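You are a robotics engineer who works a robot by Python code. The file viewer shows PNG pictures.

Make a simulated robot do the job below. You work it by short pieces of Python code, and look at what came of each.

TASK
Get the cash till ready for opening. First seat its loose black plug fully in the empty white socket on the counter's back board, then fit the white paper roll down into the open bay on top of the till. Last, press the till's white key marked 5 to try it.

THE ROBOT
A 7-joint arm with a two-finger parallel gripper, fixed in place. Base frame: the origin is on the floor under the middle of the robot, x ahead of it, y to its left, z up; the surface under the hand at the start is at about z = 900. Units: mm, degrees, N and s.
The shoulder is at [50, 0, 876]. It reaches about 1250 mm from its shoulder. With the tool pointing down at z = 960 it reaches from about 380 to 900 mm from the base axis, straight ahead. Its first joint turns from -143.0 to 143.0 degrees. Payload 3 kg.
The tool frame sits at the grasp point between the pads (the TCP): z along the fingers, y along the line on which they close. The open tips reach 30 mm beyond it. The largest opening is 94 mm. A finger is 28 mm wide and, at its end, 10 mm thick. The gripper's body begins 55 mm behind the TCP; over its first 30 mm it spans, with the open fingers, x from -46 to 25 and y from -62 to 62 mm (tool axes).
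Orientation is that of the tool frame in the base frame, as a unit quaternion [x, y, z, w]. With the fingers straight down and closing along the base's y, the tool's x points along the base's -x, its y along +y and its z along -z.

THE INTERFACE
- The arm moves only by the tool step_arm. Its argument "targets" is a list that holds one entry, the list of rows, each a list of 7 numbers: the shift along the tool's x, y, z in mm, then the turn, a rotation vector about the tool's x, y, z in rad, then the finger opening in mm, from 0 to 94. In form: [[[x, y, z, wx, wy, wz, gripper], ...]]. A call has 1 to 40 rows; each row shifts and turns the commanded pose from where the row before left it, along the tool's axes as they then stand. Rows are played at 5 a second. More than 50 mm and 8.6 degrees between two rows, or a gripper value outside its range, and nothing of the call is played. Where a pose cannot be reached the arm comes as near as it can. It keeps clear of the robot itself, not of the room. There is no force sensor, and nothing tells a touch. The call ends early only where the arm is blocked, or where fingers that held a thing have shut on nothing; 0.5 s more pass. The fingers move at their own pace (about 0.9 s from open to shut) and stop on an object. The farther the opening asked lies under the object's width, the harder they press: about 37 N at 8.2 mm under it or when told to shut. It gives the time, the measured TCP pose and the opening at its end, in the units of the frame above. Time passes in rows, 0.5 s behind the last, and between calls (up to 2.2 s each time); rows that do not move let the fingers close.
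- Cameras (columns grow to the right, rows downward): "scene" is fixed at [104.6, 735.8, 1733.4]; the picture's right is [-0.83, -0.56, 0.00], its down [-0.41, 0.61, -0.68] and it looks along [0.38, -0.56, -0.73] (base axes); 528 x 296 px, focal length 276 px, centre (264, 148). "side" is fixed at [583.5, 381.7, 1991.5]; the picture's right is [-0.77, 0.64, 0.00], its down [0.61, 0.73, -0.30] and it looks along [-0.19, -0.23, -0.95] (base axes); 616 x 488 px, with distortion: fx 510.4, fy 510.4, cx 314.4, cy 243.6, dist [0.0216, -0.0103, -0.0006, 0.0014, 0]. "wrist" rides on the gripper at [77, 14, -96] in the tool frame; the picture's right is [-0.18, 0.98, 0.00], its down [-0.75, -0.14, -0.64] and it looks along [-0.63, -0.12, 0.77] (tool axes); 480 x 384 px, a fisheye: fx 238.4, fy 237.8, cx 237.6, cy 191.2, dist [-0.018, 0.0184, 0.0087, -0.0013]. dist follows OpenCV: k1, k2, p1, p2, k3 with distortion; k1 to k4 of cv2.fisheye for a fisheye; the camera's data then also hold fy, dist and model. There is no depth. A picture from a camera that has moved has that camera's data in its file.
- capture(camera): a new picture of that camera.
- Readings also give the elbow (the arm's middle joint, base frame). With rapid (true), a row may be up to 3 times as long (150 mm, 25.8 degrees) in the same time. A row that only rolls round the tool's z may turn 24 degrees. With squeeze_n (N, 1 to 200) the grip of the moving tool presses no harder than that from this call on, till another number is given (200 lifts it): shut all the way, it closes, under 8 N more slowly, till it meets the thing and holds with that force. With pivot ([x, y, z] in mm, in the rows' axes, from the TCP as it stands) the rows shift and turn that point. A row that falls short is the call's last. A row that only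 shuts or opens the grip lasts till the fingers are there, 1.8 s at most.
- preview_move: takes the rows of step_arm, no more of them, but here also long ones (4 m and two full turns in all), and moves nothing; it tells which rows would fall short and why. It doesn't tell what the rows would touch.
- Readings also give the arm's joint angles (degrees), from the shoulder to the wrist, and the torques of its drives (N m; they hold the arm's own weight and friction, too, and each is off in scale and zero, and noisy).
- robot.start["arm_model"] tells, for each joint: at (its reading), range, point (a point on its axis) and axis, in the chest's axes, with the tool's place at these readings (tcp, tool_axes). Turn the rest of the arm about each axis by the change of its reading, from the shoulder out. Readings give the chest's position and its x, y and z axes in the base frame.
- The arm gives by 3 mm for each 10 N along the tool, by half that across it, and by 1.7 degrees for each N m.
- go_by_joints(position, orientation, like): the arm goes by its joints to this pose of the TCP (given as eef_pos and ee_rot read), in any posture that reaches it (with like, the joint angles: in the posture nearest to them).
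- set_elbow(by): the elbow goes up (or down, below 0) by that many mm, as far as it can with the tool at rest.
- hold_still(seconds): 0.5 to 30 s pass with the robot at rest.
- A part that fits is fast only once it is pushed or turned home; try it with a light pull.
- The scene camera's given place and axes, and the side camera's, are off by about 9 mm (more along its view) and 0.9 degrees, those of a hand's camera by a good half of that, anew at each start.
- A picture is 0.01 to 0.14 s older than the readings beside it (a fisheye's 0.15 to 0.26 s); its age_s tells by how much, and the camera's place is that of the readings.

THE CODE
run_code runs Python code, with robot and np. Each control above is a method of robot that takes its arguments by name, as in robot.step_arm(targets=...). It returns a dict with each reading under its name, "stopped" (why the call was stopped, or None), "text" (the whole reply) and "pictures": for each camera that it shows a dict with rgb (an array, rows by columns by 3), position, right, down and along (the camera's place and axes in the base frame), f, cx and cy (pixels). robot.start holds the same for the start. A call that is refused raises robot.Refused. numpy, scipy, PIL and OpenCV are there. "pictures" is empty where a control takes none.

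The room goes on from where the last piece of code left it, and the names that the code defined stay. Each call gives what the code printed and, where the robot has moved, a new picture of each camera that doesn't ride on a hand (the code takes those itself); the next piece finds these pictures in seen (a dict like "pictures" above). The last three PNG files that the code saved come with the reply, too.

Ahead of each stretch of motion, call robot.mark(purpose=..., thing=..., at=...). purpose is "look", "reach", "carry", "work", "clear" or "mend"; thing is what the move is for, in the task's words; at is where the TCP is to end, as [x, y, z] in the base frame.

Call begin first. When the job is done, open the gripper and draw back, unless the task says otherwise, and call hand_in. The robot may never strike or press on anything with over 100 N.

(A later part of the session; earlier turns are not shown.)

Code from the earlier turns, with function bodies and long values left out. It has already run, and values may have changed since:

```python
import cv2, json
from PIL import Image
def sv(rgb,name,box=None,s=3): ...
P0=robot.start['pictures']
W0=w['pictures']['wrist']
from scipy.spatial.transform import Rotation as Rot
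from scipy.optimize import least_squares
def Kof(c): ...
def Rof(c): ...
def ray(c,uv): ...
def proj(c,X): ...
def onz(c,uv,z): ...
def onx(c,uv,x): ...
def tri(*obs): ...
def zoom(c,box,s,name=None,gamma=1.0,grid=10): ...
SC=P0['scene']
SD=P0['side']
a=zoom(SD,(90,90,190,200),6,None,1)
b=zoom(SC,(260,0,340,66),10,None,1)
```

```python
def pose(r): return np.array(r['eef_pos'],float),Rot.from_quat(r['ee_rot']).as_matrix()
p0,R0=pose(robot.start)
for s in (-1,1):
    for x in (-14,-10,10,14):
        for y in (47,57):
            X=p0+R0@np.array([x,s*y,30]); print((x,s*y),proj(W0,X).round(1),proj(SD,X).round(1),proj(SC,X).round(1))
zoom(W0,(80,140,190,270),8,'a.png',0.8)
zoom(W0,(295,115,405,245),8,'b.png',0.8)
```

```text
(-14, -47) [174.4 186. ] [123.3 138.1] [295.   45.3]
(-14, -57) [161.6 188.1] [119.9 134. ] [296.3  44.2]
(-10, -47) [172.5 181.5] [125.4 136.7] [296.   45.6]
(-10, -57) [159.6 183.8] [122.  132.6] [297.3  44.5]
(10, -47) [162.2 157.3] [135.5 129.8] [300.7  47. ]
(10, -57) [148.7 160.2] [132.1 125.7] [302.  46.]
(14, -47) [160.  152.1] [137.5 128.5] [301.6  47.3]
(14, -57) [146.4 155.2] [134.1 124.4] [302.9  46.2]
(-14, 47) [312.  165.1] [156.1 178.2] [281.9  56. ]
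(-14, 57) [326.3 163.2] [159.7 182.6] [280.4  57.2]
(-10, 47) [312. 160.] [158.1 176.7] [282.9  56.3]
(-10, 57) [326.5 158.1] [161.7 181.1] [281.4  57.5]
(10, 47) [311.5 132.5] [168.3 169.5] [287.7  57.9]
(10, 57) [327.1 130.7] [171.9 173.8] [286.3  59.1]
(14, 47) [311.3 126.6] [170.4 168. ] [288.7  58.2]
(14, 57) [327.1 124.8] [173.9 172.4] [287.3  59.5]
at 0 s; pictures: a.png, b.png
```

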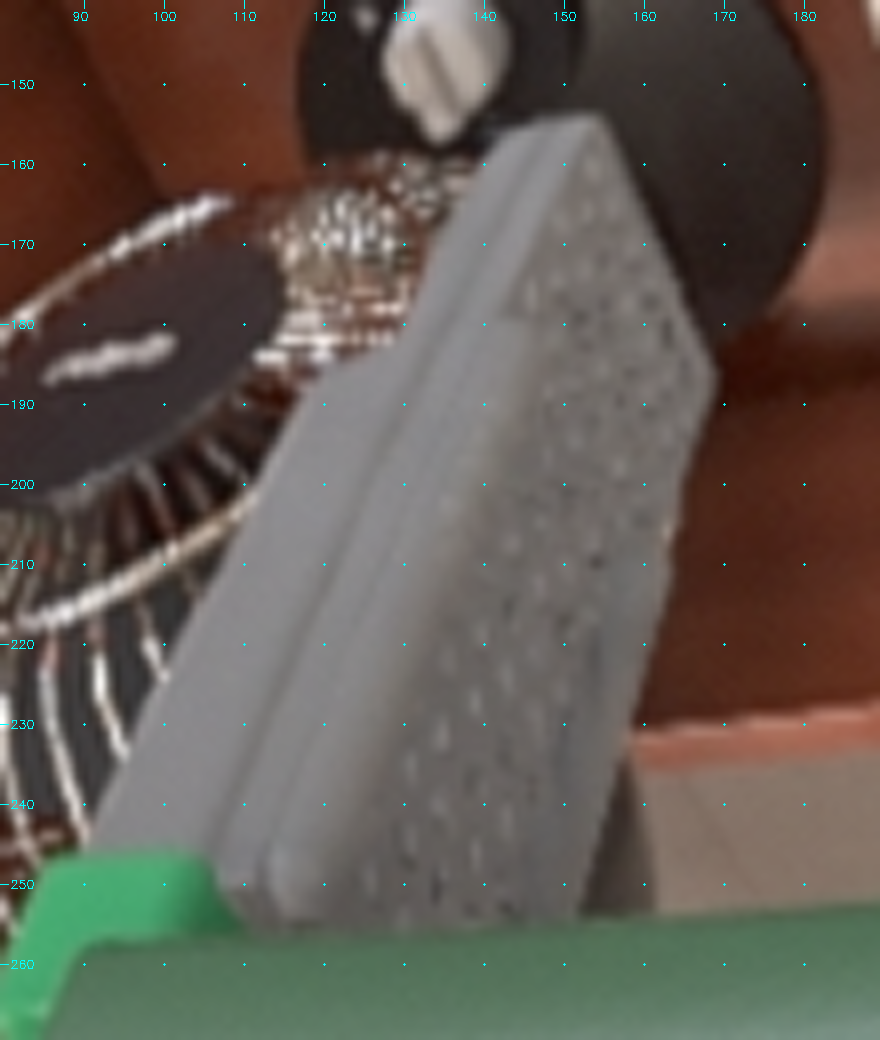

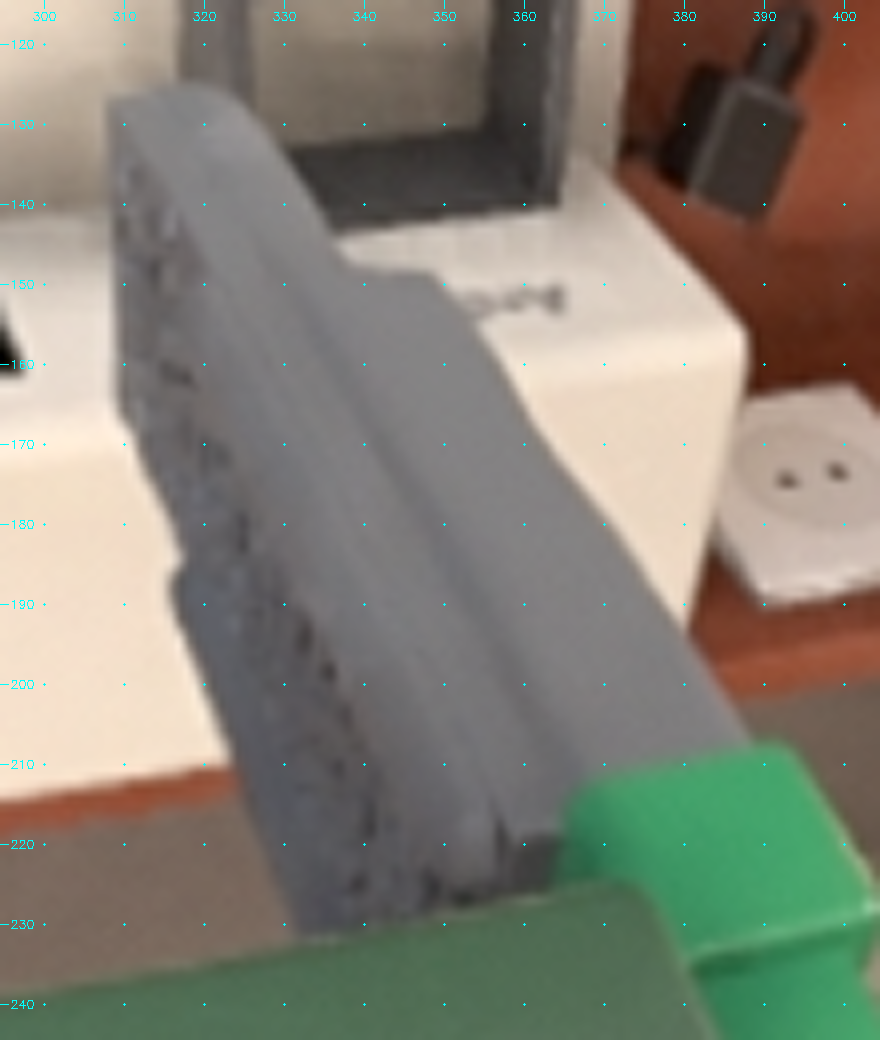

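```python
VIEWS={'sd':('side',SD,None),'sc':('scene',SC,None),'w0':('wrist',W0,(p0,R0))}
# nominal wrist mount
Wp=R0.T@(W0['position']-p0); WR=Rof(W0)@R0
print(Wp,WR)
OBS={
'holeR':{'sd':(170,424.6),'sc':(187.2,124.1),'w0':(393,174.6)},
'holeL':{'sd':(176,433),'sc':(183.7,127),'w0':(399.2,173.6)},
'pfr':{'sd':(199.5,384),'sc':(208.7,134.8),'w0':(380.7,138.3)},
'pfl':{'sd':(202.5,400),'sc':(202,137.5),'w0':(389,142.2)},
'pbr':{'sd':(217,379.5),'sc':(212.5,141),'w0':(386,124)},
'pbl':{'sd':(220.5,395.5),'sc':(206,144.3),'w0':(394.7,128.3)},
'k5':{'sd':(195.8,226.7),'sc':(280.7,102.3),'w0':(279.7,72)},
'k10':{'sd':(184,212.5),'sc':(286,97.2),'w0':(251.7,76)},
'k25':{'sd':(214.3,213.2),'sc':(290.3,106.6),'w0':(275.6,41)},
'k50':{'sd':(202.3,199),'sc':(295.4,101.3),'w0':(246,45.1)},
'total':{'sd':(183.6,177),'sc':(303,93.2),'w0':(198.7,55)},
'coin1':{'sd':(335.5,304.3),'sc':(268.6,186)},
'coin2':{'sd':(342.7,323.2),'sc':(258.8,191.8),'w0':(412.3,2.5)},
'coin3':{'sd':(360.4,333),'sc':(255.8,202)},
'bayFR':{'sd':(186.3,262.2),'sc':(260.8,101.2)},
'bayFL':{'sd':(212.6,294.8),'sc':(249.8,111),'w0':(367,105.3)},
'bayBR':{'sd':(159,283),'sc':(248.2,95.9)},
'bayBL':{'sd':(186,316),'sc':(236.7,105.6),'w0':(364.5,140.2)},
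'plate':{'sd':(318.5,421),'sc':(201,192.5)},
'bar1':{'sd':(312,252.5),'sc':(295,167.7)},
'bar2':{'sd':(348,283.7),'sc':(283.5,189.5)},
'sockBL':{'sd':(190.8,446),'sc':(180,139.5),'w0':(401.3,162.3)},
}
TOOLOBS=[('w0',(14,-47.1,30),(154.5,153.5),1),('w0',(-14,-47.1,30),(169.3,186.5),1),('w0',(14,47.1,30),(308,126.5),1),('w0',(-14,47.1,30),(309,165.5),1)]
WORLDOBS=[('sd',p0+R0@np.array([-14,57,30]),(156.3,185.3),1.2),('sd',p0+R0@np.array([14,57,30]),(170.3,176),1.2),('sc',p0+R0@np.array([-14,57,30]),(281.3,53),1.2),('sc',p0+R0@np.array([14,57,30]),(288.2,55),1.2)]
CAL={k:np.zeros(6) for k in ('side','scene','wrist')}
def corr(kind,c,cal=None):
    d=(cal or CAL)[kind]; R=Rof(c); o=dict(c)
    o['position']=c['position']+R.T@d[:3]
    R2=Rot.from_rotvec(np.radians(d[3:])).as_matrix()@R
    o['right'],o['down'],o['along']=R2
    return o
def V(n): return corr(VIEWS[n][0],VIEWS[n][1])
PT={}
def BA(verbose=True,extra=None):
    global CAL
    names=[n for n in OBS if len(OBS[n])>1]
    x0=np.r_[CAL['side'],CAL['scene'],CAL['wrist'],np.concatenate([tri(*[(V(v),uv) for v,uv in OBS[n].items()])[0] for n in names])]
    def f(x):
        cal={'side':x[:6],'scene':x[6:12],'wrist':x[12:18]}
        cs={v:corr(VIEWS[v][0],VIEWS[v][1],cal) for v in VIEWS}
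        X=x[18:].reshape(-1,3); r=[x[:6]/[5,5,9,.55,.55,.55],x[6:12]/[5,5,9,.55,.55,.55],x[12:18]/[3,3,4,.33,.33,.33]]
        for v in cs:
            idx=[i for i,n in enumerate(names) if v in OBS[n]]
            if idx: r.append(((proj(cs[v],X[idx])-np.array([OBS[names[i]][v] for i in idx]))/0.5).ravel())
        for v,t,uv,s in TOOLOBS:
            p,R=VIEWS[v][2]; r.append((proj(cs[v],p+R@np.array(t))-uv)/s)
        for v,Xw,uv,s in WORLDOBS: r.append((proj(cs[v],Xw)-uv)/s)
        if extra: r.append(np.array(extra(dict(zip(names,X)))))
        return np.concatenate(r)
    s=least_squares(f,x0,loss='soft_l1',f_scale=2)
    x=s.x; CAL={'side':x[:6],'scene':x[6:12],'wrist':x[12:18]}
    sd=np.sqrt(np.diag(np.linalg.inv(s.jac.T@s.jac)))
    for i,n in enumerate(names): PT[n]=x[18+3*i:21+3*i]
    if verbose:
        print({k:v.round(2) for k,v in CAL.items()},sd[12:18].round(2),s.cost)
        for i,n in enumerate(names):
            print(n,PT[n].round(1),sd[18+3*i:21+3*i].round(1),{v:tuple((proj(V(v),PT[n])-uv).round(1).tolist()) for v,uv in OBS[n].items()})
np.set_printoptions(suppress=True,linewidth=200)
BA()
```

```text
[ 76.7         14.20837139 -95.82860837] [[-0.18500291  0.98273419 -0.0027281 ]
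 [-0.75345575 -0.14362166 -0.6416208 ]
 [-0.63093451 -0.11664621  0.76701715]]
{'side': array([ 0.63, -4.35,  0.6 , -0.08, -0.23,  0.12]), 'scene': array([-3.06,  3.13, 11.49,  0.75, -0.22,  0.4 ]), 'wrist': array([ 2.3 , -0.79,  1.26,  0.09, -0.2 , -0.03])} [0.86 0.76 0.98 0.26 0.28 0.22] 31.615940076038285
holeR [807.2 233.9 970.7] [3.1 2.8 4.2] {'sd': (0.2, 0.1), 'sc': (0.2, -0.1), 'w0': (-0.1, 0.2)}
holeL [807.3 253.2 970.2] [3.1 2.9 4.3] {'sd': (0.2, 0.1), 'sc': (0.2, -0.1), 'w0': (-0.1, 0.1)}
pfr [726.9 203.8 932.1] [2.7 2.6 4.4] {'sd': (0.2, 0.2), 'sc': (0.5, -0.2), 'w0': (-0.1, 0.1)}
pfl [740.6 231.4 930.3] [2.8 2.7 4.5] {'sd': (-0.0, -0.0), 'sc': (-0.0, 0.1), 'w0': (0.0, 0.0)}
pbr [695.5 218.1 925.1] [2.6 2.6 4.4] {'sd': (0.2, 0.1), 'sc': (0.5, 0.1), 'w0': (-0.1, 0.4)}
pbl [708.7 246.6 923.2] [2.7 2.8 4.5] {'sd': (0.1, -0.2), 'sc': (-0.3, 0.1), 'w0': (-0.0, 0.1)}
k5 [ 540.   -31.8 1026.2] [1.3 1.2 3.5] {'sd': (0.1, -0.0), 'sc': (-0.0, -0.0), 'w0': (-0.0, 0.1)}
k10 [ 540.2  -71.6 1026.4] [1.3 1.2 3.8] {'sd': (0.2, -0.0), 'sc': (-0.2, -0.1), 'w0': (-0.1, 0.1)}
k25 [ 494.5  -31.4 1026. ] [1.2 1.2 3.5] {'sd': (0.1, 0.1), 'sc': (0.2, -0.1), 'w0': (-0.0, 0.0)}
k50 [ 494.6  -71.6 1026.2] [1.2 1.2 3.9] {'sd': (0.2, 0.1), 'sc': (0.1, -0.1), 'w0': (-0.0, 0.1)}
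total [ 495.3 -136.9 1024.9] [1.2 1.7 4.7] {'sd': (-0.0, 0.0), 'sc': (0.1, 0.0), 'w0': (0.0, 0.0)}
coin1 [407.  251.4 891.1] [2.4 3.  5.5] {'sd': (-0.0, 0.1), 'sc': (0.2, -0.1)}
coin2 [422.9 292.8 893.1] [2.4 3.1 4.5] {'sd': (-0.2, 0.4), 'sc': (-0.2, -0.2), 'w0': (-0.0, -0.6)}
coin3 [406.8 332.6 892.7] [2.6 3.4 5.4] {'sd': (-0.0, 0.1), 'sc': (0.1, -0.0)}
bayFR [ 597.8   21.8 1041. ] [1.7 2.2 4.7] {'sd': (-0.0, 0.2), 'sc': (0.4, -0.1)}
bayFL [ 599.   101.5 1037.8] [1.7 1.8 3.1] {'sd': (-1.8, -0.5), 'sc': (-0.8, 1.6), 'w0': (0.5, -0.5)}
bayBR [ 661.7   20.5 1037.9] [2.  2.2 4.9] {'sd': (-0.0, 0.0), 'sc': (0.1, -0.0)}
bayBL [ 661.3  102.2 1038.6] [2.  1.8 3.2] {'sd': (-1.9, -0.5), 'sc': (-0.9, 0.9), 'w0': (0.5, -0.6)}
plate [589.9 410.5 891.5] [2.8 3.9 5.4] {'sd': (-0.0, -0.1), 'sc': (-0.2, 0.0)}
bar1 [370.5 128.  893. ] [2.3 2.6 5.7] {'sd': (0.0, -0.2), 'sc': (-0.4, 0.1)}
bar2 [355.5 233.9 890.2] [2.5 2.9 5.5] {'sd': (-0.0, 0.0), 'sc': (0.0, -0.0)}
sockBL [808.1 286.  927.5] [3.3 3.2 4.8] {'sd': (0.4, 0.1), 'sc': (0.1, -0.2), 'w0': (-0.3, 0.3)}
at 0 s; pictures: none, as the robot has not moved
```

```python
a=zoom(SD,(180,368,240,412),14,None,0.5,0); b=zoom(SC,(190,126,222,154),22,None,0.5,0); c=zoom(W0,(365,110,409,154),14,None,0.5,0)
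Image.fromarray(np.hstack([a,b])).save('a.png');Image.fromarray(c).save('b.png')
sd,sc,w0=V('sd'),V('sc'),V('w0')
# backboard
print('board top edge', onx(sc,(200,98.5),817), onx(sd,(140,404.5),817), onx(w0,(400,195),817))
print('board foot', onz(sc,(195,133),891))
print('till hump FL top',tri((sd,(190,323)),(sc,(231.5,97)),(w0,(387.5,157))))
print('till hump BL top',tri((sd,(136,352)),(sc,(213,89))))
print('till FL top',tri((sd,(286,258)),(sc,(280,139)),(w0,(374,3))))
for uv in [(132,97),(170,117),(116,156),(78,131)]:
    print(uv,[onz(sc,uv,z).round() for z in (1200,1250,1300)])
print('gum body',tri((sd,(340,444)),(sc,(186,163))))
print('gum body w0',tri((sd,(340,444)),(sc,(186,163)),(w0,(479,80))))
zoom(SC,(60,80,220,260),6,'c.png')
```

```text
board top edge [ 817.          136.72240431 1030.53956714] [ 817.          178.40500963 1024.25129783] [ 817.          223.06632371 1030.59548757]
board foot [814.90107743 203.21680204 891.        ]
till hump FL top (array([ 661.3,  124.7, 1091.4]), [array([-5.6, -2.8]), array([-0.4,  1.5]), array([ 3.8, -2.1])])
till hump BL top (array([ 757.9,  114.7, 1087.8]), [array([ 0. , -0.1]), array([-0.,  0.])])
till FL top (array([ 441.4,  129.5, 1009.6]), [array([-0.7, -0. ]), array([0.2, 0.2]), array([ 0.6, -0.1])])
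(132, 97) [array([ 819.,  394., 1200.]), array([ 751.,  427., 1250.]), array([ 683.,  459., 1300.])]
(170, 117) [array([ 656.,  393., 1200.]), array([ 604.,  425., 1250.]), array([ 552.,  458., 1300.])]
(116, 156) [array([ 658.,  569., 1200.]), array([ 605.,  585., 1250.]), array([ 553.,  601., 1300.])]
(78, 131) [array([ 816.,  572., 1200.]), array([ 749.,  587., 1250.]), array([ 681.,  602., 1300.])]
gum body (array([ 579.1,  447.3, 1099.9]), [array([-0.4, -5.5]), array([-2.9,  0.6])])
gum body w0 (array([ 586. ,  431. , 1024.7]), [array([-11.5, -13. ]), array([ 4.3, 11.3]), array([11. , 15.3])])
at 0 s; pictures: a.png, b.png, c.png
```

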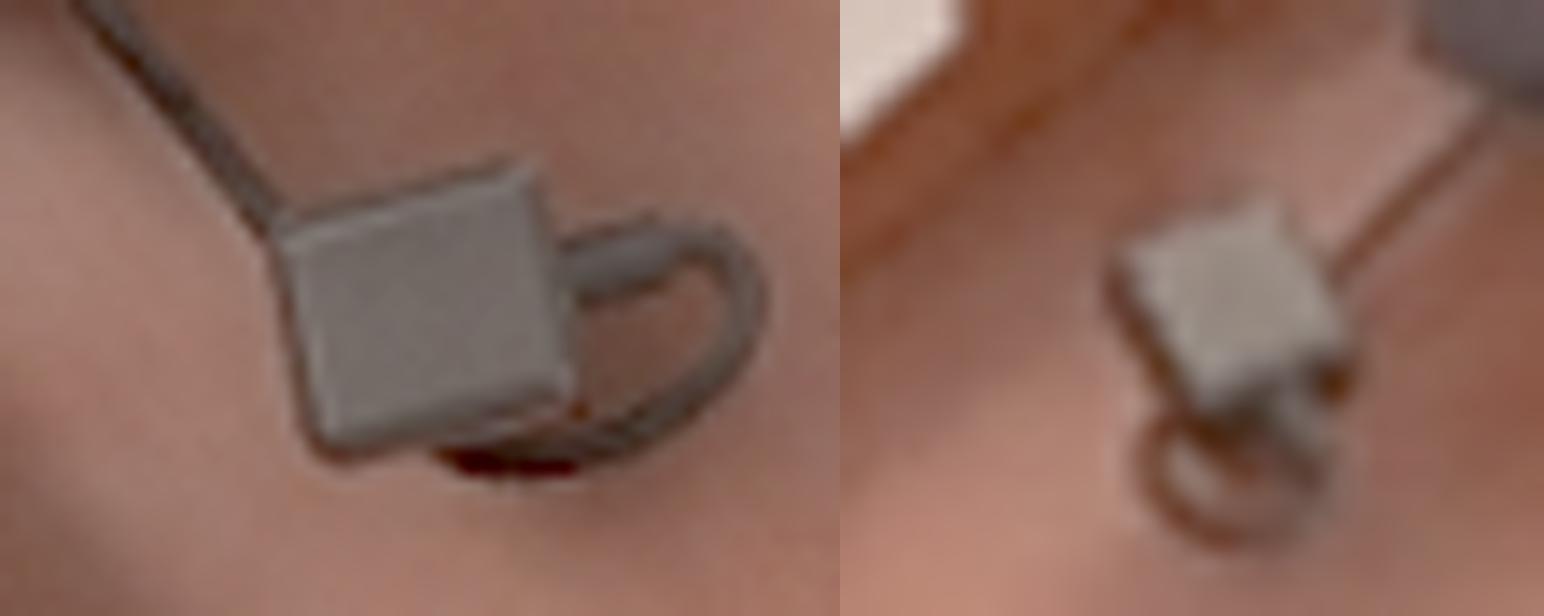

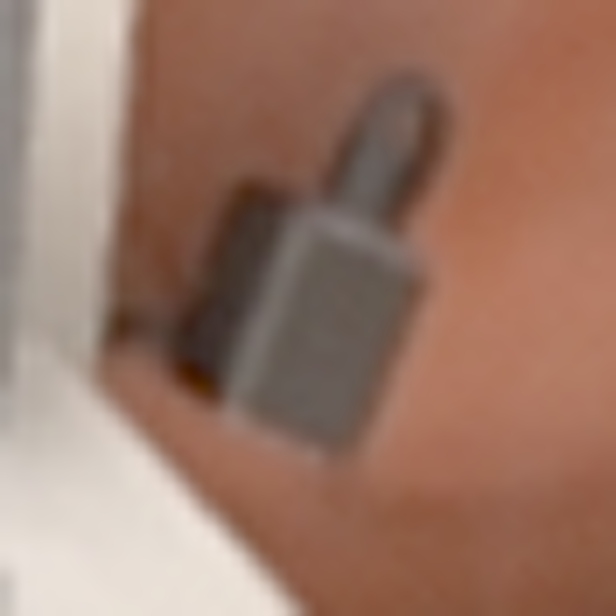

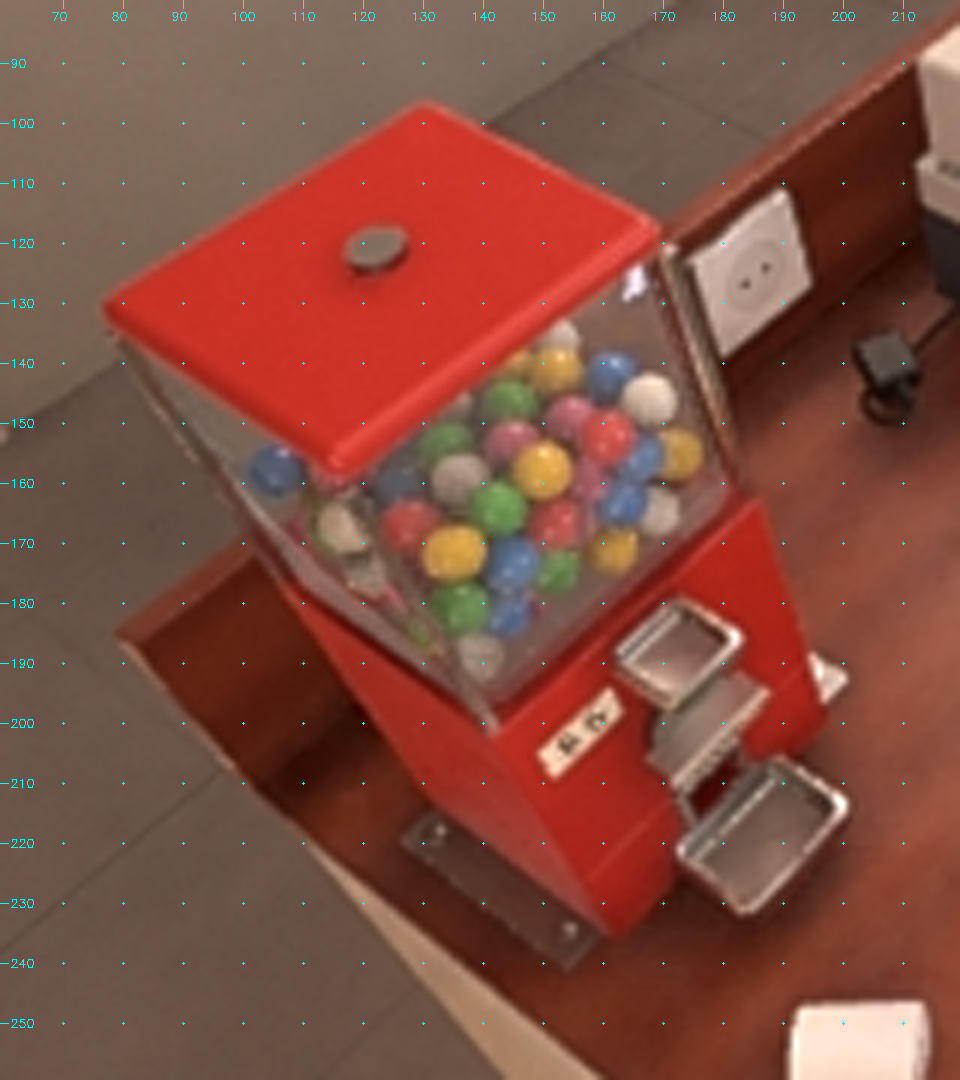

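```python
from scipy.spatial.transform import Slerp
RD=np.diag([-1.,1,-1])
def ori(yaw=0,tilt=0,roll=0):
    # tilt>0: fingers point forward (along heading)
    return Rot.from_euler('z',yaw,degrees=True).as_matrix()@Rot.from_euler('x',roll,degrees=True).as_matrix()@Rot.from_euler('y',-tilt,degrees=True).as_matrix()@RD
CMD={'p':p0.copy(),'R':R0.copy(),'g':94.}
def bez(P,t):
    P=[np.array(p,float) for p in P]
    while len(P)>1: P=[(1-t)*a+t*b for a,b in zip(P[:-1],P[1:])]
    return P[0]
def plan(p,R=None,g=None,via=(),v=40,w=7,start=None,ease=True,rspan=(0,1),gspan=(0,1),nmin=1):
    s=start or CMD
    R=s['R'] if R is None else R; g=s['g'] if g is None else g
    P=[s['p'],*via,p]; ts=np.linspace(0,1,400); C=np.array([bez(P,t) for t in ts])
    L=np.r_[0,np.cumsum(np.linalg.norm(np.diff(C,axis=0),axis=1))]
    sl=Slerp([0,1],Rot.from_matrix([s['R'],R]))
    def at(u):
        t=np.interp(u*L[-1],L,ts) if L[-1]>1e-6 else u
        ur=np.clip((u-rspan[0])/(rspan[1]-rspan[0]),0,1); ug=np.clip((u-gspan[0])/(gspan[1]-gspan[0]),0,1)
        return {'p':bez(P,t),'R':sl(ur).as_matrix(),'g':s['g']+(g-s['g'])*ug}
    for n in range(nmin,200):
        if ease and n>2:
            k=max(1,min(3,n//3)); wts=np.minimum(1,np.minimum(np.arange(1,n+1),np.arange(n,0,-1))/(k+1)); us=np.cumsum(wts)/wts.sum()
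        else: us=np.arange(1,n+1)/n
        Q=[at(min(u,1)) for u in us]; ok=True; a=s
        for q in Q:
            if np.linalg.norm(q['p']-a['p'])>v or np.degrees(Rot.from_matrix(a['R'].T@q['R']).magnitude())>w: ok=False;break
            a=q
        if ok: return Q
def rows(Q,start=None):
    a=start or CMD; out=[]
    for q in Q:
        out.append([*(a['R'].T@(q['p']-a['p'])).tolist(),*Rot.from_matrix(a['R'].T@q['R']).as_rotvec().tolist(),float(q['g'])]); a=q
    return out
LAST=robot.start; LOG=[]
def report(r):
    p,R=pose(r)
    print('t',r['time'],'pos',p,'err',(p-CMD['p']).round(1),'roterr',np.degrees(Rot.from_matrix(R@CMD['R'].T).as_rotvec()).round(2),'open',r['opening'],'stopped',r['stopped'])
    print('  q',r['joint angles'],'tau',r['joint torques'],'elbow',r['elbow'])
def run(Q,**kw):
    global LAST
    r=robot.step_arm(targets=[rows(Q)],**kw); CMD.update({k:(v.copy() if hasattr(v,'copy') else v) for k,v in Q[-1].items()}); LAST=r; LOG.append((dict(CMD),r)); report(r)
    if r['stopped']: print(r['text'])
    return r
def prev(Q): print(len(Q),robot.preview_move(targets=[rows(Q)])['text'])
def snap(n):
    c=robot.capture(camera='wrist')['pictures']['wrist']; VIEWS[n]=('wrist',c,pose(LAST)); return V(n)
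Q=plan([675,243,1050],ori(-22,8),70,via=[[630,245,1270]],v=45)
prev(Q)
for q in Q: print(q['p'].round())
for t in (0,20,35,50):
    prev([{'p':np.array([712,228,925.]),'R':ori(-25,t),'g':60},{'p':np.array([785,243,985.]),'R':ori(0,t),'g':60}])
```

```text
14 every row is in reach
[ 544.  -85. 1268.]
[ 550.  -64. 1267.]
[ 558.  -33. 1266.]
[ 570.    9. 1262.]
[ 582.   50. 1256.]
[ 594.   90. 1246.]
[ 608.  129. 1231.]
[ 621.  165. 1211.]
[ 635.  196. 1184.]
[ 648.  220. 1151.]
[ 660.  235. 1113.]
[ 668.  241. 1082.]
[ 673.  243. 1061.]
[ 675.  243. 1050.]
2 every row is in reach
2 every row is in reach
2 every row is in reach
2 every row is in reach
at 0 s; pictures: scene, side
```

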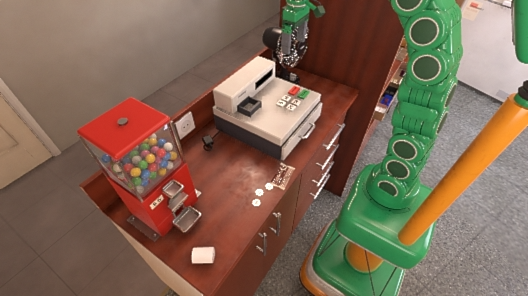

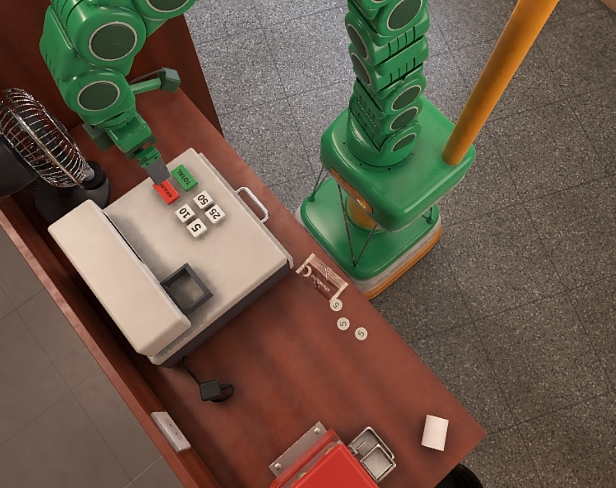

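```python
robot.mark(purpose='reach',thing='black plug',at=[675,243,1050])
run(Q)
w1=snap('w1')
sv(w1['rgb'],'a.png',s=2.5)
u=proj(w1,[718,225,920]).astype(int); print(u)
zoom(w1,(u[0]-50,u[1]-55,u[0]+50,u[1]+45),10,'b.png',0.6)
```

```text
t 3.3 pos [ 674.4  242.7 1049.4] err [-0.6 -0.3 -0.6] roterr [ 0.35 -0.13  0.17] open 70.1 stopped None
  q [-5.4, 10.4, -14.5, 17.2, 20.2, 23.8, 38.9] tau [-1.5, -23.51, 5.77, -4.19, -0.13, 0.06, -0.04] elbow [400.9, 189.8, 1393.0]
[237 127]
at 3 s; pictures: scene, side, a.png, b.png
```

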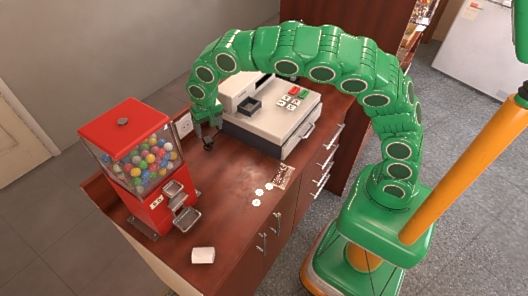

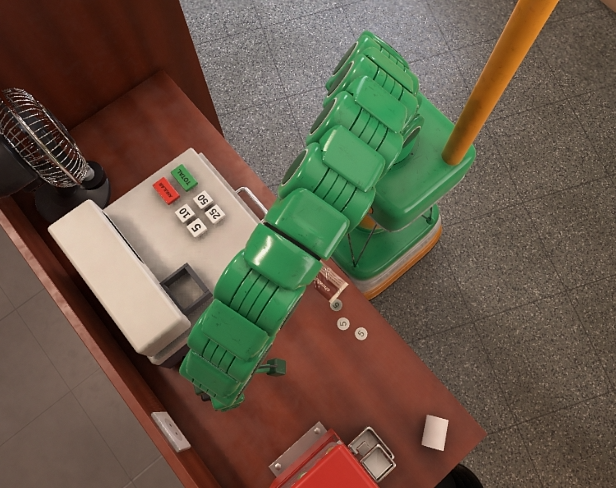

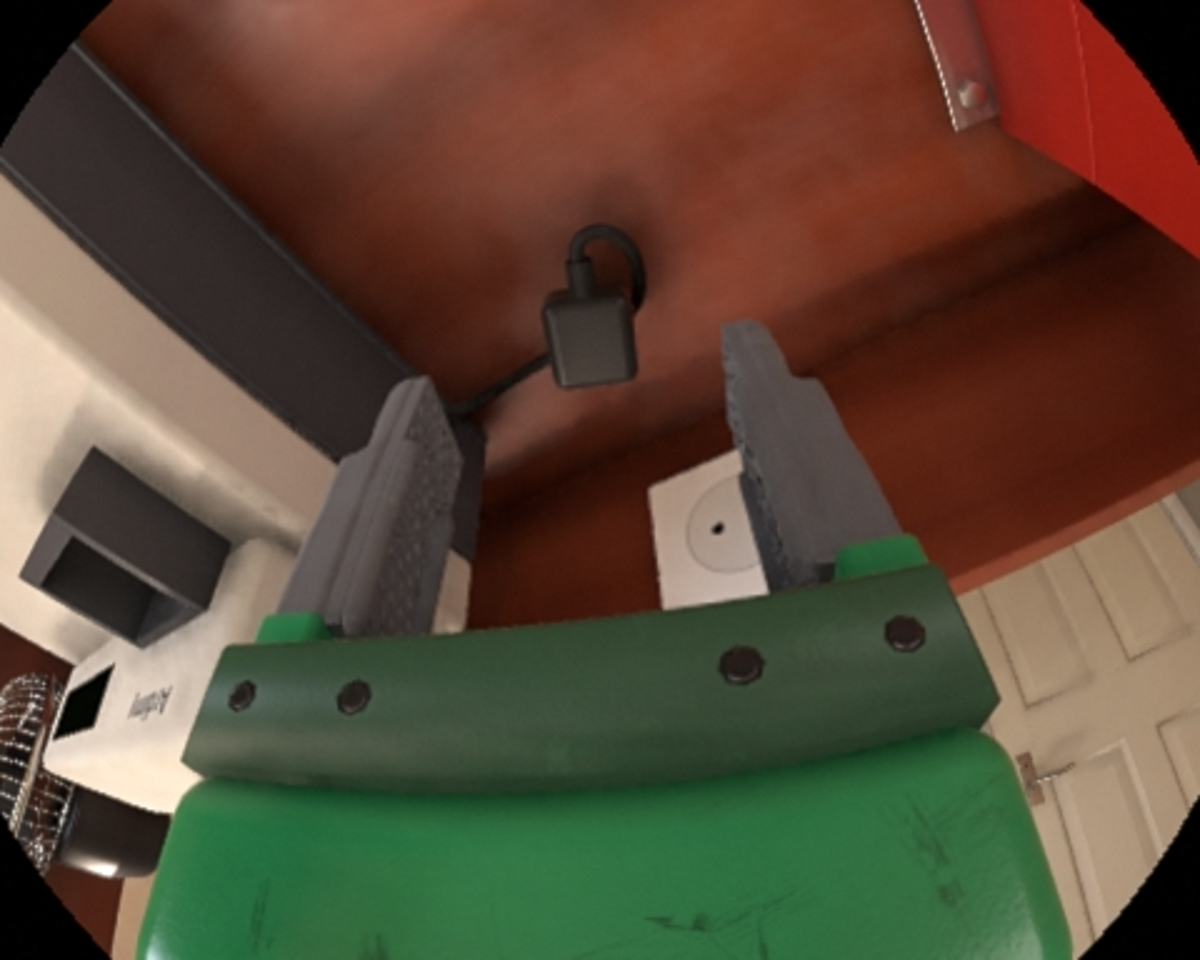

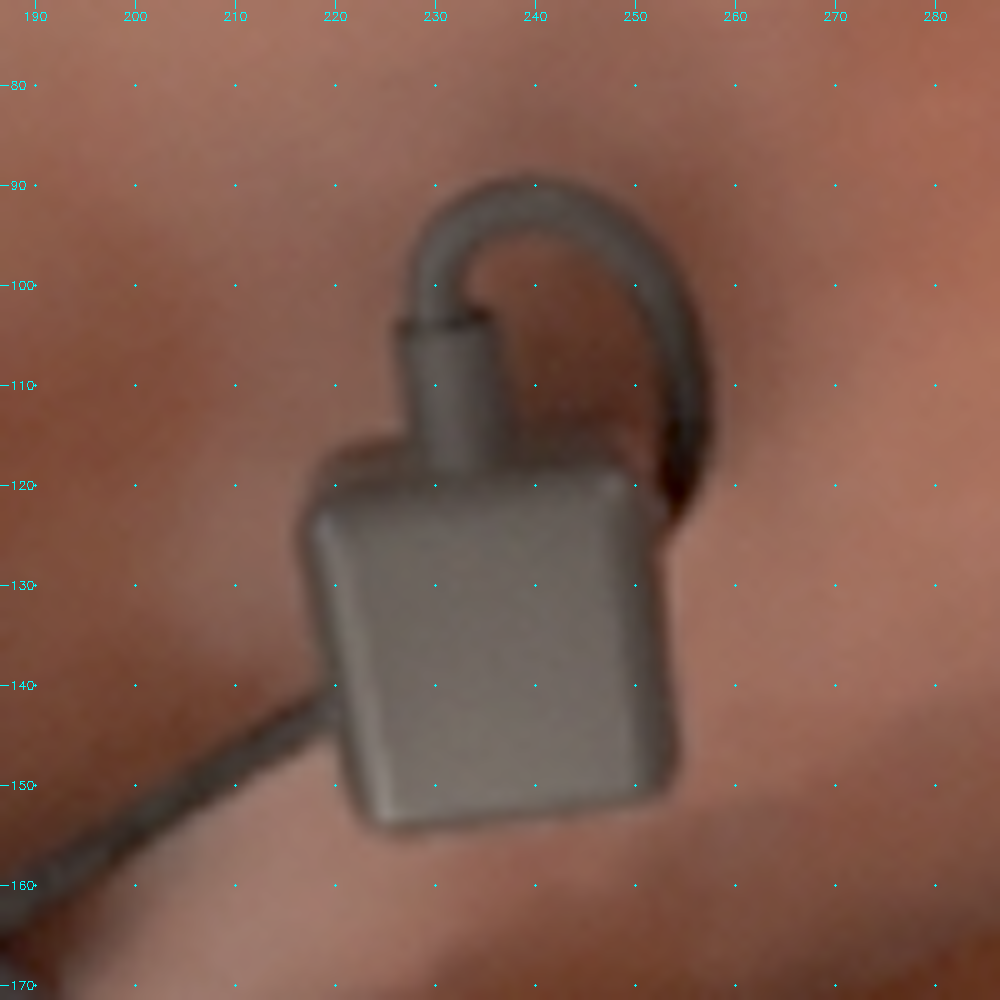

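```python
S1=dict(seen)
zoom(w1,(250,165,330,250),10,'a.png',0.8)
zoom(w1,(0,165,110,275),8,'b.png',0.6)
a=zoom(w1,(355,0,415,60),10,None,0.7); b=zoom(SD,(260,420,335,480),10,None,0.7)
Image.fromarray(np.hstack([a,b])).save('c.png')
for n in ('holeR','holeL','pfr','pfl','pbr','pbl','bayFR','bayFL','bayBL','bayBR'): print(n,proj(w1,PT[n]).round(1))
```

```text
holeR [287.5 205.5]
holeL [303.  198.9]
pfr [225.4 148.5]
pfl [254.1 144.6]
pbr [219.7 117.8]
pbl [250.8 113. ]
bayFR [  9.5 222.6]
bayFL [ 28.5 191.3]
bayBL [ 87.2 231.6]
bayBR [ 58.6 250. ]
at 3 s; pictures: a.png, b.png, c.png
```

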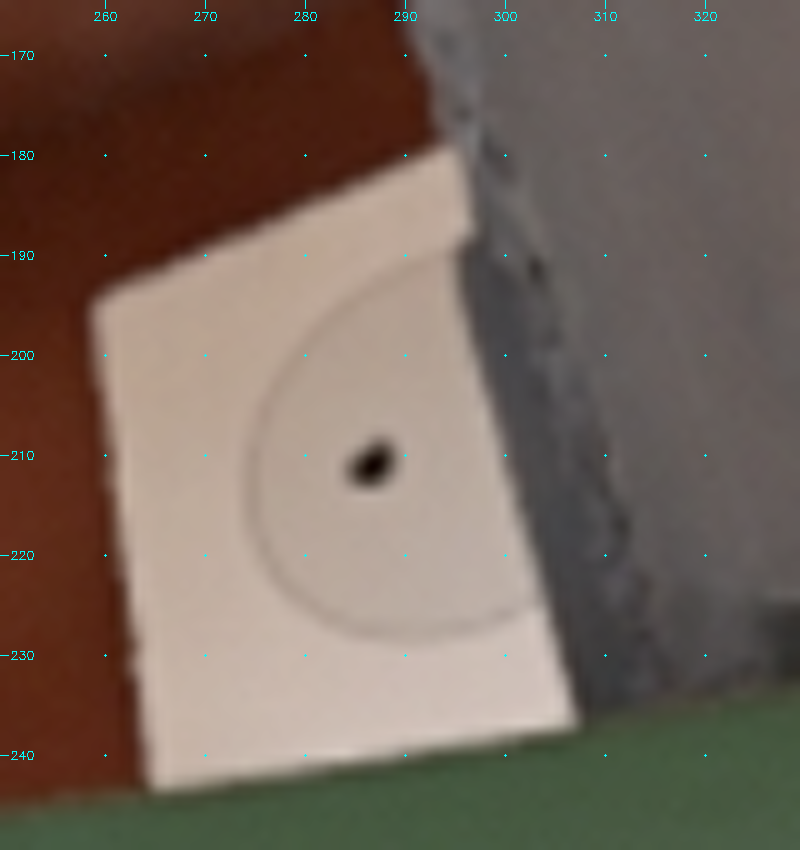

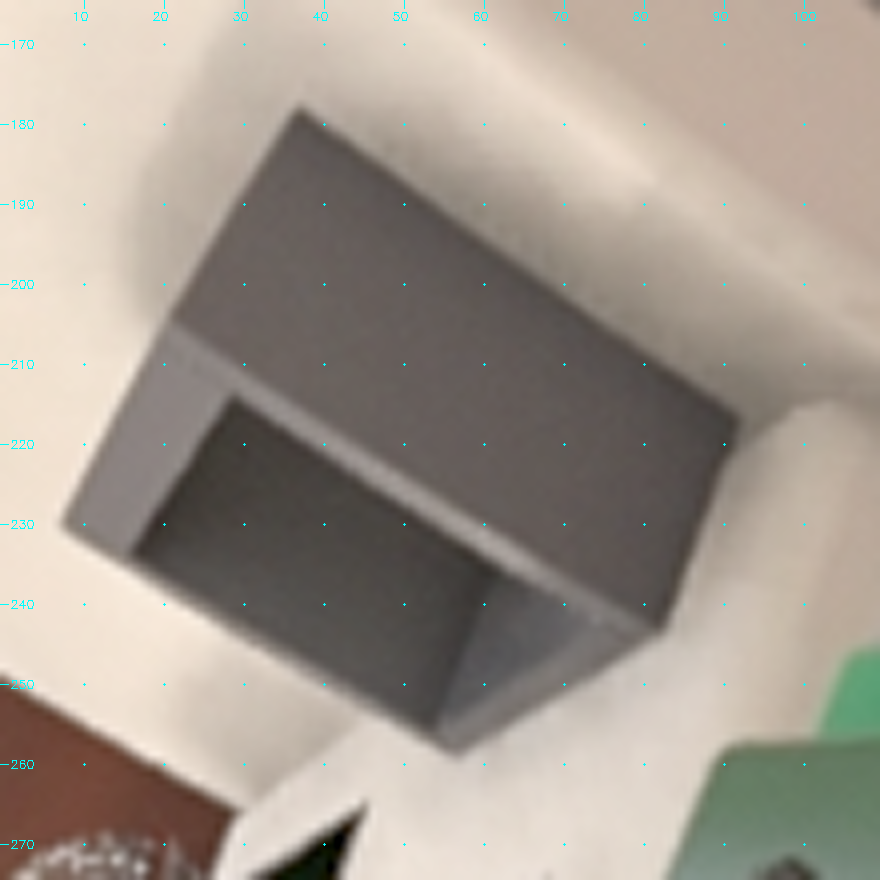

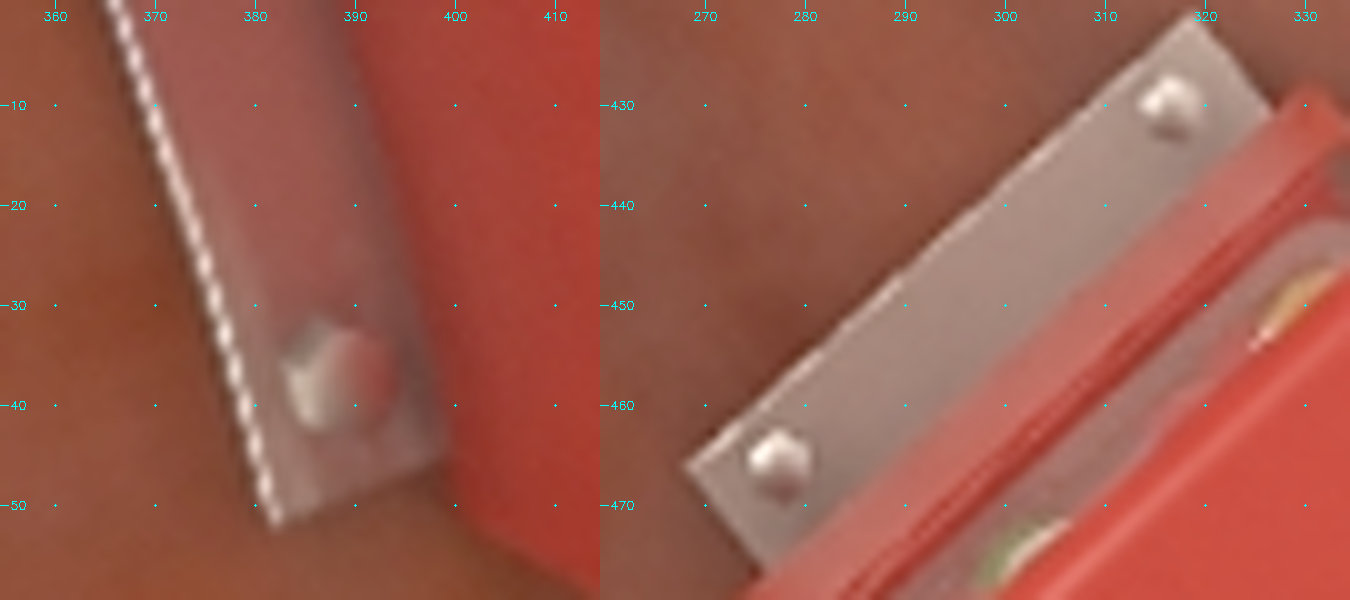

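```python
OBS['holeR']['w1']=(286.7,211)
OBS['sockBR']={'sd':(166.5,411.3),'sc':(195,127),'w1':(258.3,194.3)}
OBS['bayFR']['w1']=(7,230); OBS['bayFL']['w1']=(20.8,204.2); OBS['bayBL']['w1']=(82.6,243.4); OBS['bayBR']['w1']=(56.6,259.3)
del OBS['bayFL']['sd']; del OBS['bayBL']['sd']
OBS['bayFLb']={'w1':(37,177.6),'sd':(212.6,294.8),'sc':(250.2,116.8),'w0':(359,98.5)}
OBS['bayBLb']={'w1':(92.2,217),'sc':(237.2,110.8)}
OBS['plate2']={'w1':(382,52.6),'sd':(267.8,466)}
OBS['screw2']={'w1':(388.5,37),'sd':(277.4,466)}
OBS['pfr']['w1']=(223.7,154.3);OBS['pfl']['w1']=(253,150.3);OBS['pbr']['w1']=(218,122);OBS['pbl']['w1']=(249.5,118.5)
BA()
```

```text
{'side': array([ 2.45, -1.36,  4.27, -0.18, -0.04, -0.28]), 'scene': array([-2.51,  1.91, 17.74,  0.51, -0.1 , -0.06]), 'wrist': array([ 1.43, -1.41,  1.12,  0.35, -0.42, -0.6 ])} [0.55 0.68 0.97 0.22 0.15 0.14] 17.38431031950119
holeR [806.5 231.6 979.3] [1.2 0.8 1.5] {'sd': (-0.0, 0.0), 'sc': (0.2, -0.0), 'w0': (0.1, 0.1), 'w1': (0.0, -0.1)}
holeL [806.8 250.9 978.7] [1.3 1.1 2.2] {'sd': (-0.0, 0.1), 'sc': (0.2, -0.0), 'w0': (0.0, -0.0)}
pfr [727.1 202.1 941.1] [1.1 0.9 1.7] {'sd': (-0.0, 0.1), 'sc': (0.5, -0.3), 'w0': (0.0, 0.2), 'w1': (0.0, -0.1)}
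pfl [740.9 229.5 939.4] [1.2 0.8 1.8] {'sd': (-0.2, -0.0), 'sc': (-0.0, 0.0), 'w0': (0.2, 0.1), 'w1': (-0.1, -0.1)}
pbr [696.  216.8 932.6] [1.  0.9 1.9] {'sd': (0.3, 0.1), 'sc': (0.5, 0.4), 'w0': (-0.1, 0.0), 'w1': (0.0, 0.2)}
pbl [709.5 244.6 932.3] [1.1 0.8 1.9] {'sd': (-0.2, -0.2), 'sc': (-0.3, 0.0), 'w0': (0.1, 0.1), 'w1': (-0.0, -0.1)}
k5 [ 540.6  -30.7 1031.2] [1.  0.9 2. ] {'sd': (-0.0, -0.1), 'sc': (-0.0, 0.1), 'w0': (0.0, 0.0)}
k10 [ 540.4  -70.1 1031.6] [1.1 0.9 2.2] {'sd': (0.1, -0.1), 'sc': (-0.2, 0.1), 'w0': (-0.0, 0.1)}
k25 [ 495.6  -30.1 1030.7] [1.  0.9 2. ] {'sd': (-0.1, 0.0), 'sc': (0.1, 0.1), 'w0': (0.0, -0.1)}
k50 [ 495.4  -69.9 1031.2] [1.  0.9 2.3] {'sd': (0.0, 0.1), 'sc': (0.1, -0.0), 'w0': (-0.0, 0.0)}
total [ 495.7 -134.  1031. ] [1.1 1.1 2.9] {'sd': (-0.0, 0.1), 'sc': (0.1, -0.0), 'w0': (0.0, -0.0)}
coin1 [410.8 251.  898.1] [1.4 1.6 3.9] {'sd': (-0.0, 0.1), 'sc': (0.2, -0.1)}
coin2 [427.  292.  900.6] [1.2 1.4 2.3] {'sd': (-0.2, 0.4), 'sc': (-0.3, -0.3), 'w0': (-0.0, -0.8)}
coin3 [411.1 331.4 899.6] [1.4 1.5 3.9] {'sd': (0.0, 0.0), 'sc': (0.0, -0.0)}
bayFR [ 598.    23.2 1047.9] [0.8 1.3 1.2] {'sd': (-0.0, 0.1), 'sc': (0.2, -0.1), 'w1': (0.0, -0.0)}
bayFL [ 598.1   97.4 1047.7] [0.7 1.1 0.9] {'sc': (0.0, 0.4), 'w0': (-0.0, -0.2), 'w1': (0.1, 0.2)}
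bayBR [ 661.1   23.1 1048.4] [0.9 1.3 1.3] {'sd': (-0.1, 0.1), 'sc': (-0.3, -0.5), 'w1': (-0.1, -0.2)}
bayBL [ 660.9   98.2 1048.2] [0.8 1.1 1. ] {'sc': (-0.4, -0.1), 'w0': (0.0, 0.4), 'w1': (-0.2, -0.2)}
plate [592.7 407.5 899.6] [1.3 1.3 3.9] {'sd': (-0.0, -0.1), 'sc': (-0.2, 0.0)}
bar1 [374.  129.1 899.9] [1.5 1.9 4.1] {'sd': (0.0, -0.2), 'sc': (-0.3, 0.1)}
bar2 [359.7 234.  896.9] [1.5 1.7 4. ] {'sd': (0.0, -0.0), 'sc': (-0.0, 0.0)}
sockBL [807.7 283.2 937. ] [1.4 1.1 2.4] {'sd': (0.3, 0.1), 'sc': (0.1, -0.2), 'w0': (-0.2, 0.2)}
sockBR [806.3 200.4 938.9] [1.5 1.1 2. ] {'sd': (-0.2, -0.5), 'sc': (-0.1, 0.1), 'w1': (0.3, -0.1)}
bayFLb [ 598.2   97.6 1018.7] [0.7 1.  1. ] {'w1': (-0.1, -0.0), 'sd': (-0.0, -0.0), 'sc': (-0.1, 0.5), 'w0': (-0.0, 0.2)}
bayBLb [ 663.3   93.  1016.6] [1.8 4.7 3. ] {'w1': (0.0, 0.0), 'sc': (0.1, 0.1)}
plate2 [721.9 406.5 903.8] [1.3 1.1 2.4] {'w1': (-0.0, 0.0), 'sd': (0.1, 0.0)}
screw2 [707.1 418.8 904.8] [1.2 1.2 2.4] {'w1': (-0.0, 0.2), 'sd': (0.3, -0.0)}
at 3 s; pictures: none, as the robot has not moved
```

```python
sd,sc,w0,w1=V('sd'),V('sc'),V('w0'),V('w1')
C=np.array([PT[k] for k in ('pfr','pfl','pbl','pbr')]); c0=C.mean(0)
ex=(C[0]+C[1]-C[2]-C[3]); ex/=np.linalg.norm(ex); ey=(C[1]+C[2]-C[0]-C[3]); ey-=ex*(ex@ey); ey/=np.linalg.norm(ey); ez=np.cross(ex,ey)
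Rp=np.c_[ex,ey,ez]; print(c0,Rp,np.degrees(np.arctan2(ex[1],ex[0])),np.degrees(np.arcsin(ex[2])))
X,e=tri((w1,(231,103.3)),(sd,(227.5,385.3))); print('relief end',X,e,Rp.T@(X-c0))
X,e=tri((w1,(240,92)),(sd,(233,389.5)),(sc,(208.5,149.5))); print('loop',X,e,Rp.T@(X-c0))
def overlay(c,box,s,segs,gamma=0.5,col=(0,255,0)):
    a=zoom(c,box,s,None,gamma,0)
    for sg in segs:
        cc=sg[2] if len(sg)>2 else col
        pts=proj(c,np.linspace(sg[0],sg[1],8)); pts=((pts-box[:2]+.5)*s*16).astype(np.int32)
        cv2.polylines(a,[pts],False,cc,1,cv2.LINE_AA,4)
    return a
def boxsegs(c0,R,lo,hi):
    out=[]
    import itertools
    for a in itertools.product((0,1),repeat=3):
        for i in range(3):
            if a[i]==0:
                b=list(a);b[i]=1
                out.append((c0+R@np.where(a,hi,lo),c0+R@np.where(b,hi,lo)))
    return out
segs=boxsegs(c0,Rp,[-18,-17,-22],[18,17,1])
for y in (-9.5,9.5):
    segs.append((c0+Rp@[18,y,-11],c0+Rp@[37,y,-11],(255,255,0)))
    segs.append((c0+Rp@[5,y,-22],c0+Rp@[5,y,-40],(0,255,255)))
Image.fromarray(np.vstack([np.hstack([overlay(sd,(185,365,245,425),10,segs),overlay(sc,(193,127,223,157),20,segs)]),np.hstack([overlay(w0,(365,110,405,150),15,segs),overlay(w1,(185,80,285,180),6,segs)])])).save('a.png')
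zoom(S1['scene'],(185,105,245,165),14,'b.png',0.6)
```

```text
[718.40644615 223.26297996 936.33253317] [[ 0.88142564  0.43506782 -0.18386089]
 [-0.41805746  0.89978174  0.12498314]
 [ 0.21981081 -0.03329893  0.97497405]] -25.374841246107426 12.697921189129644
relief end [687.5 237.8 928. ] [array([ 0.2, -0.1]), array([-0. , -0.1])] [-35.15062478  -0.08879069  -0.62463459]
loop [685.3 251.9 924.2] [array([2.3, 0.6]), array([-0.1,  0.6]), array([ 0.9, -0.1])] [-43.81965252  11.76751849  -2.16277976]
at 3 s; pictures: a.png, b.png
```

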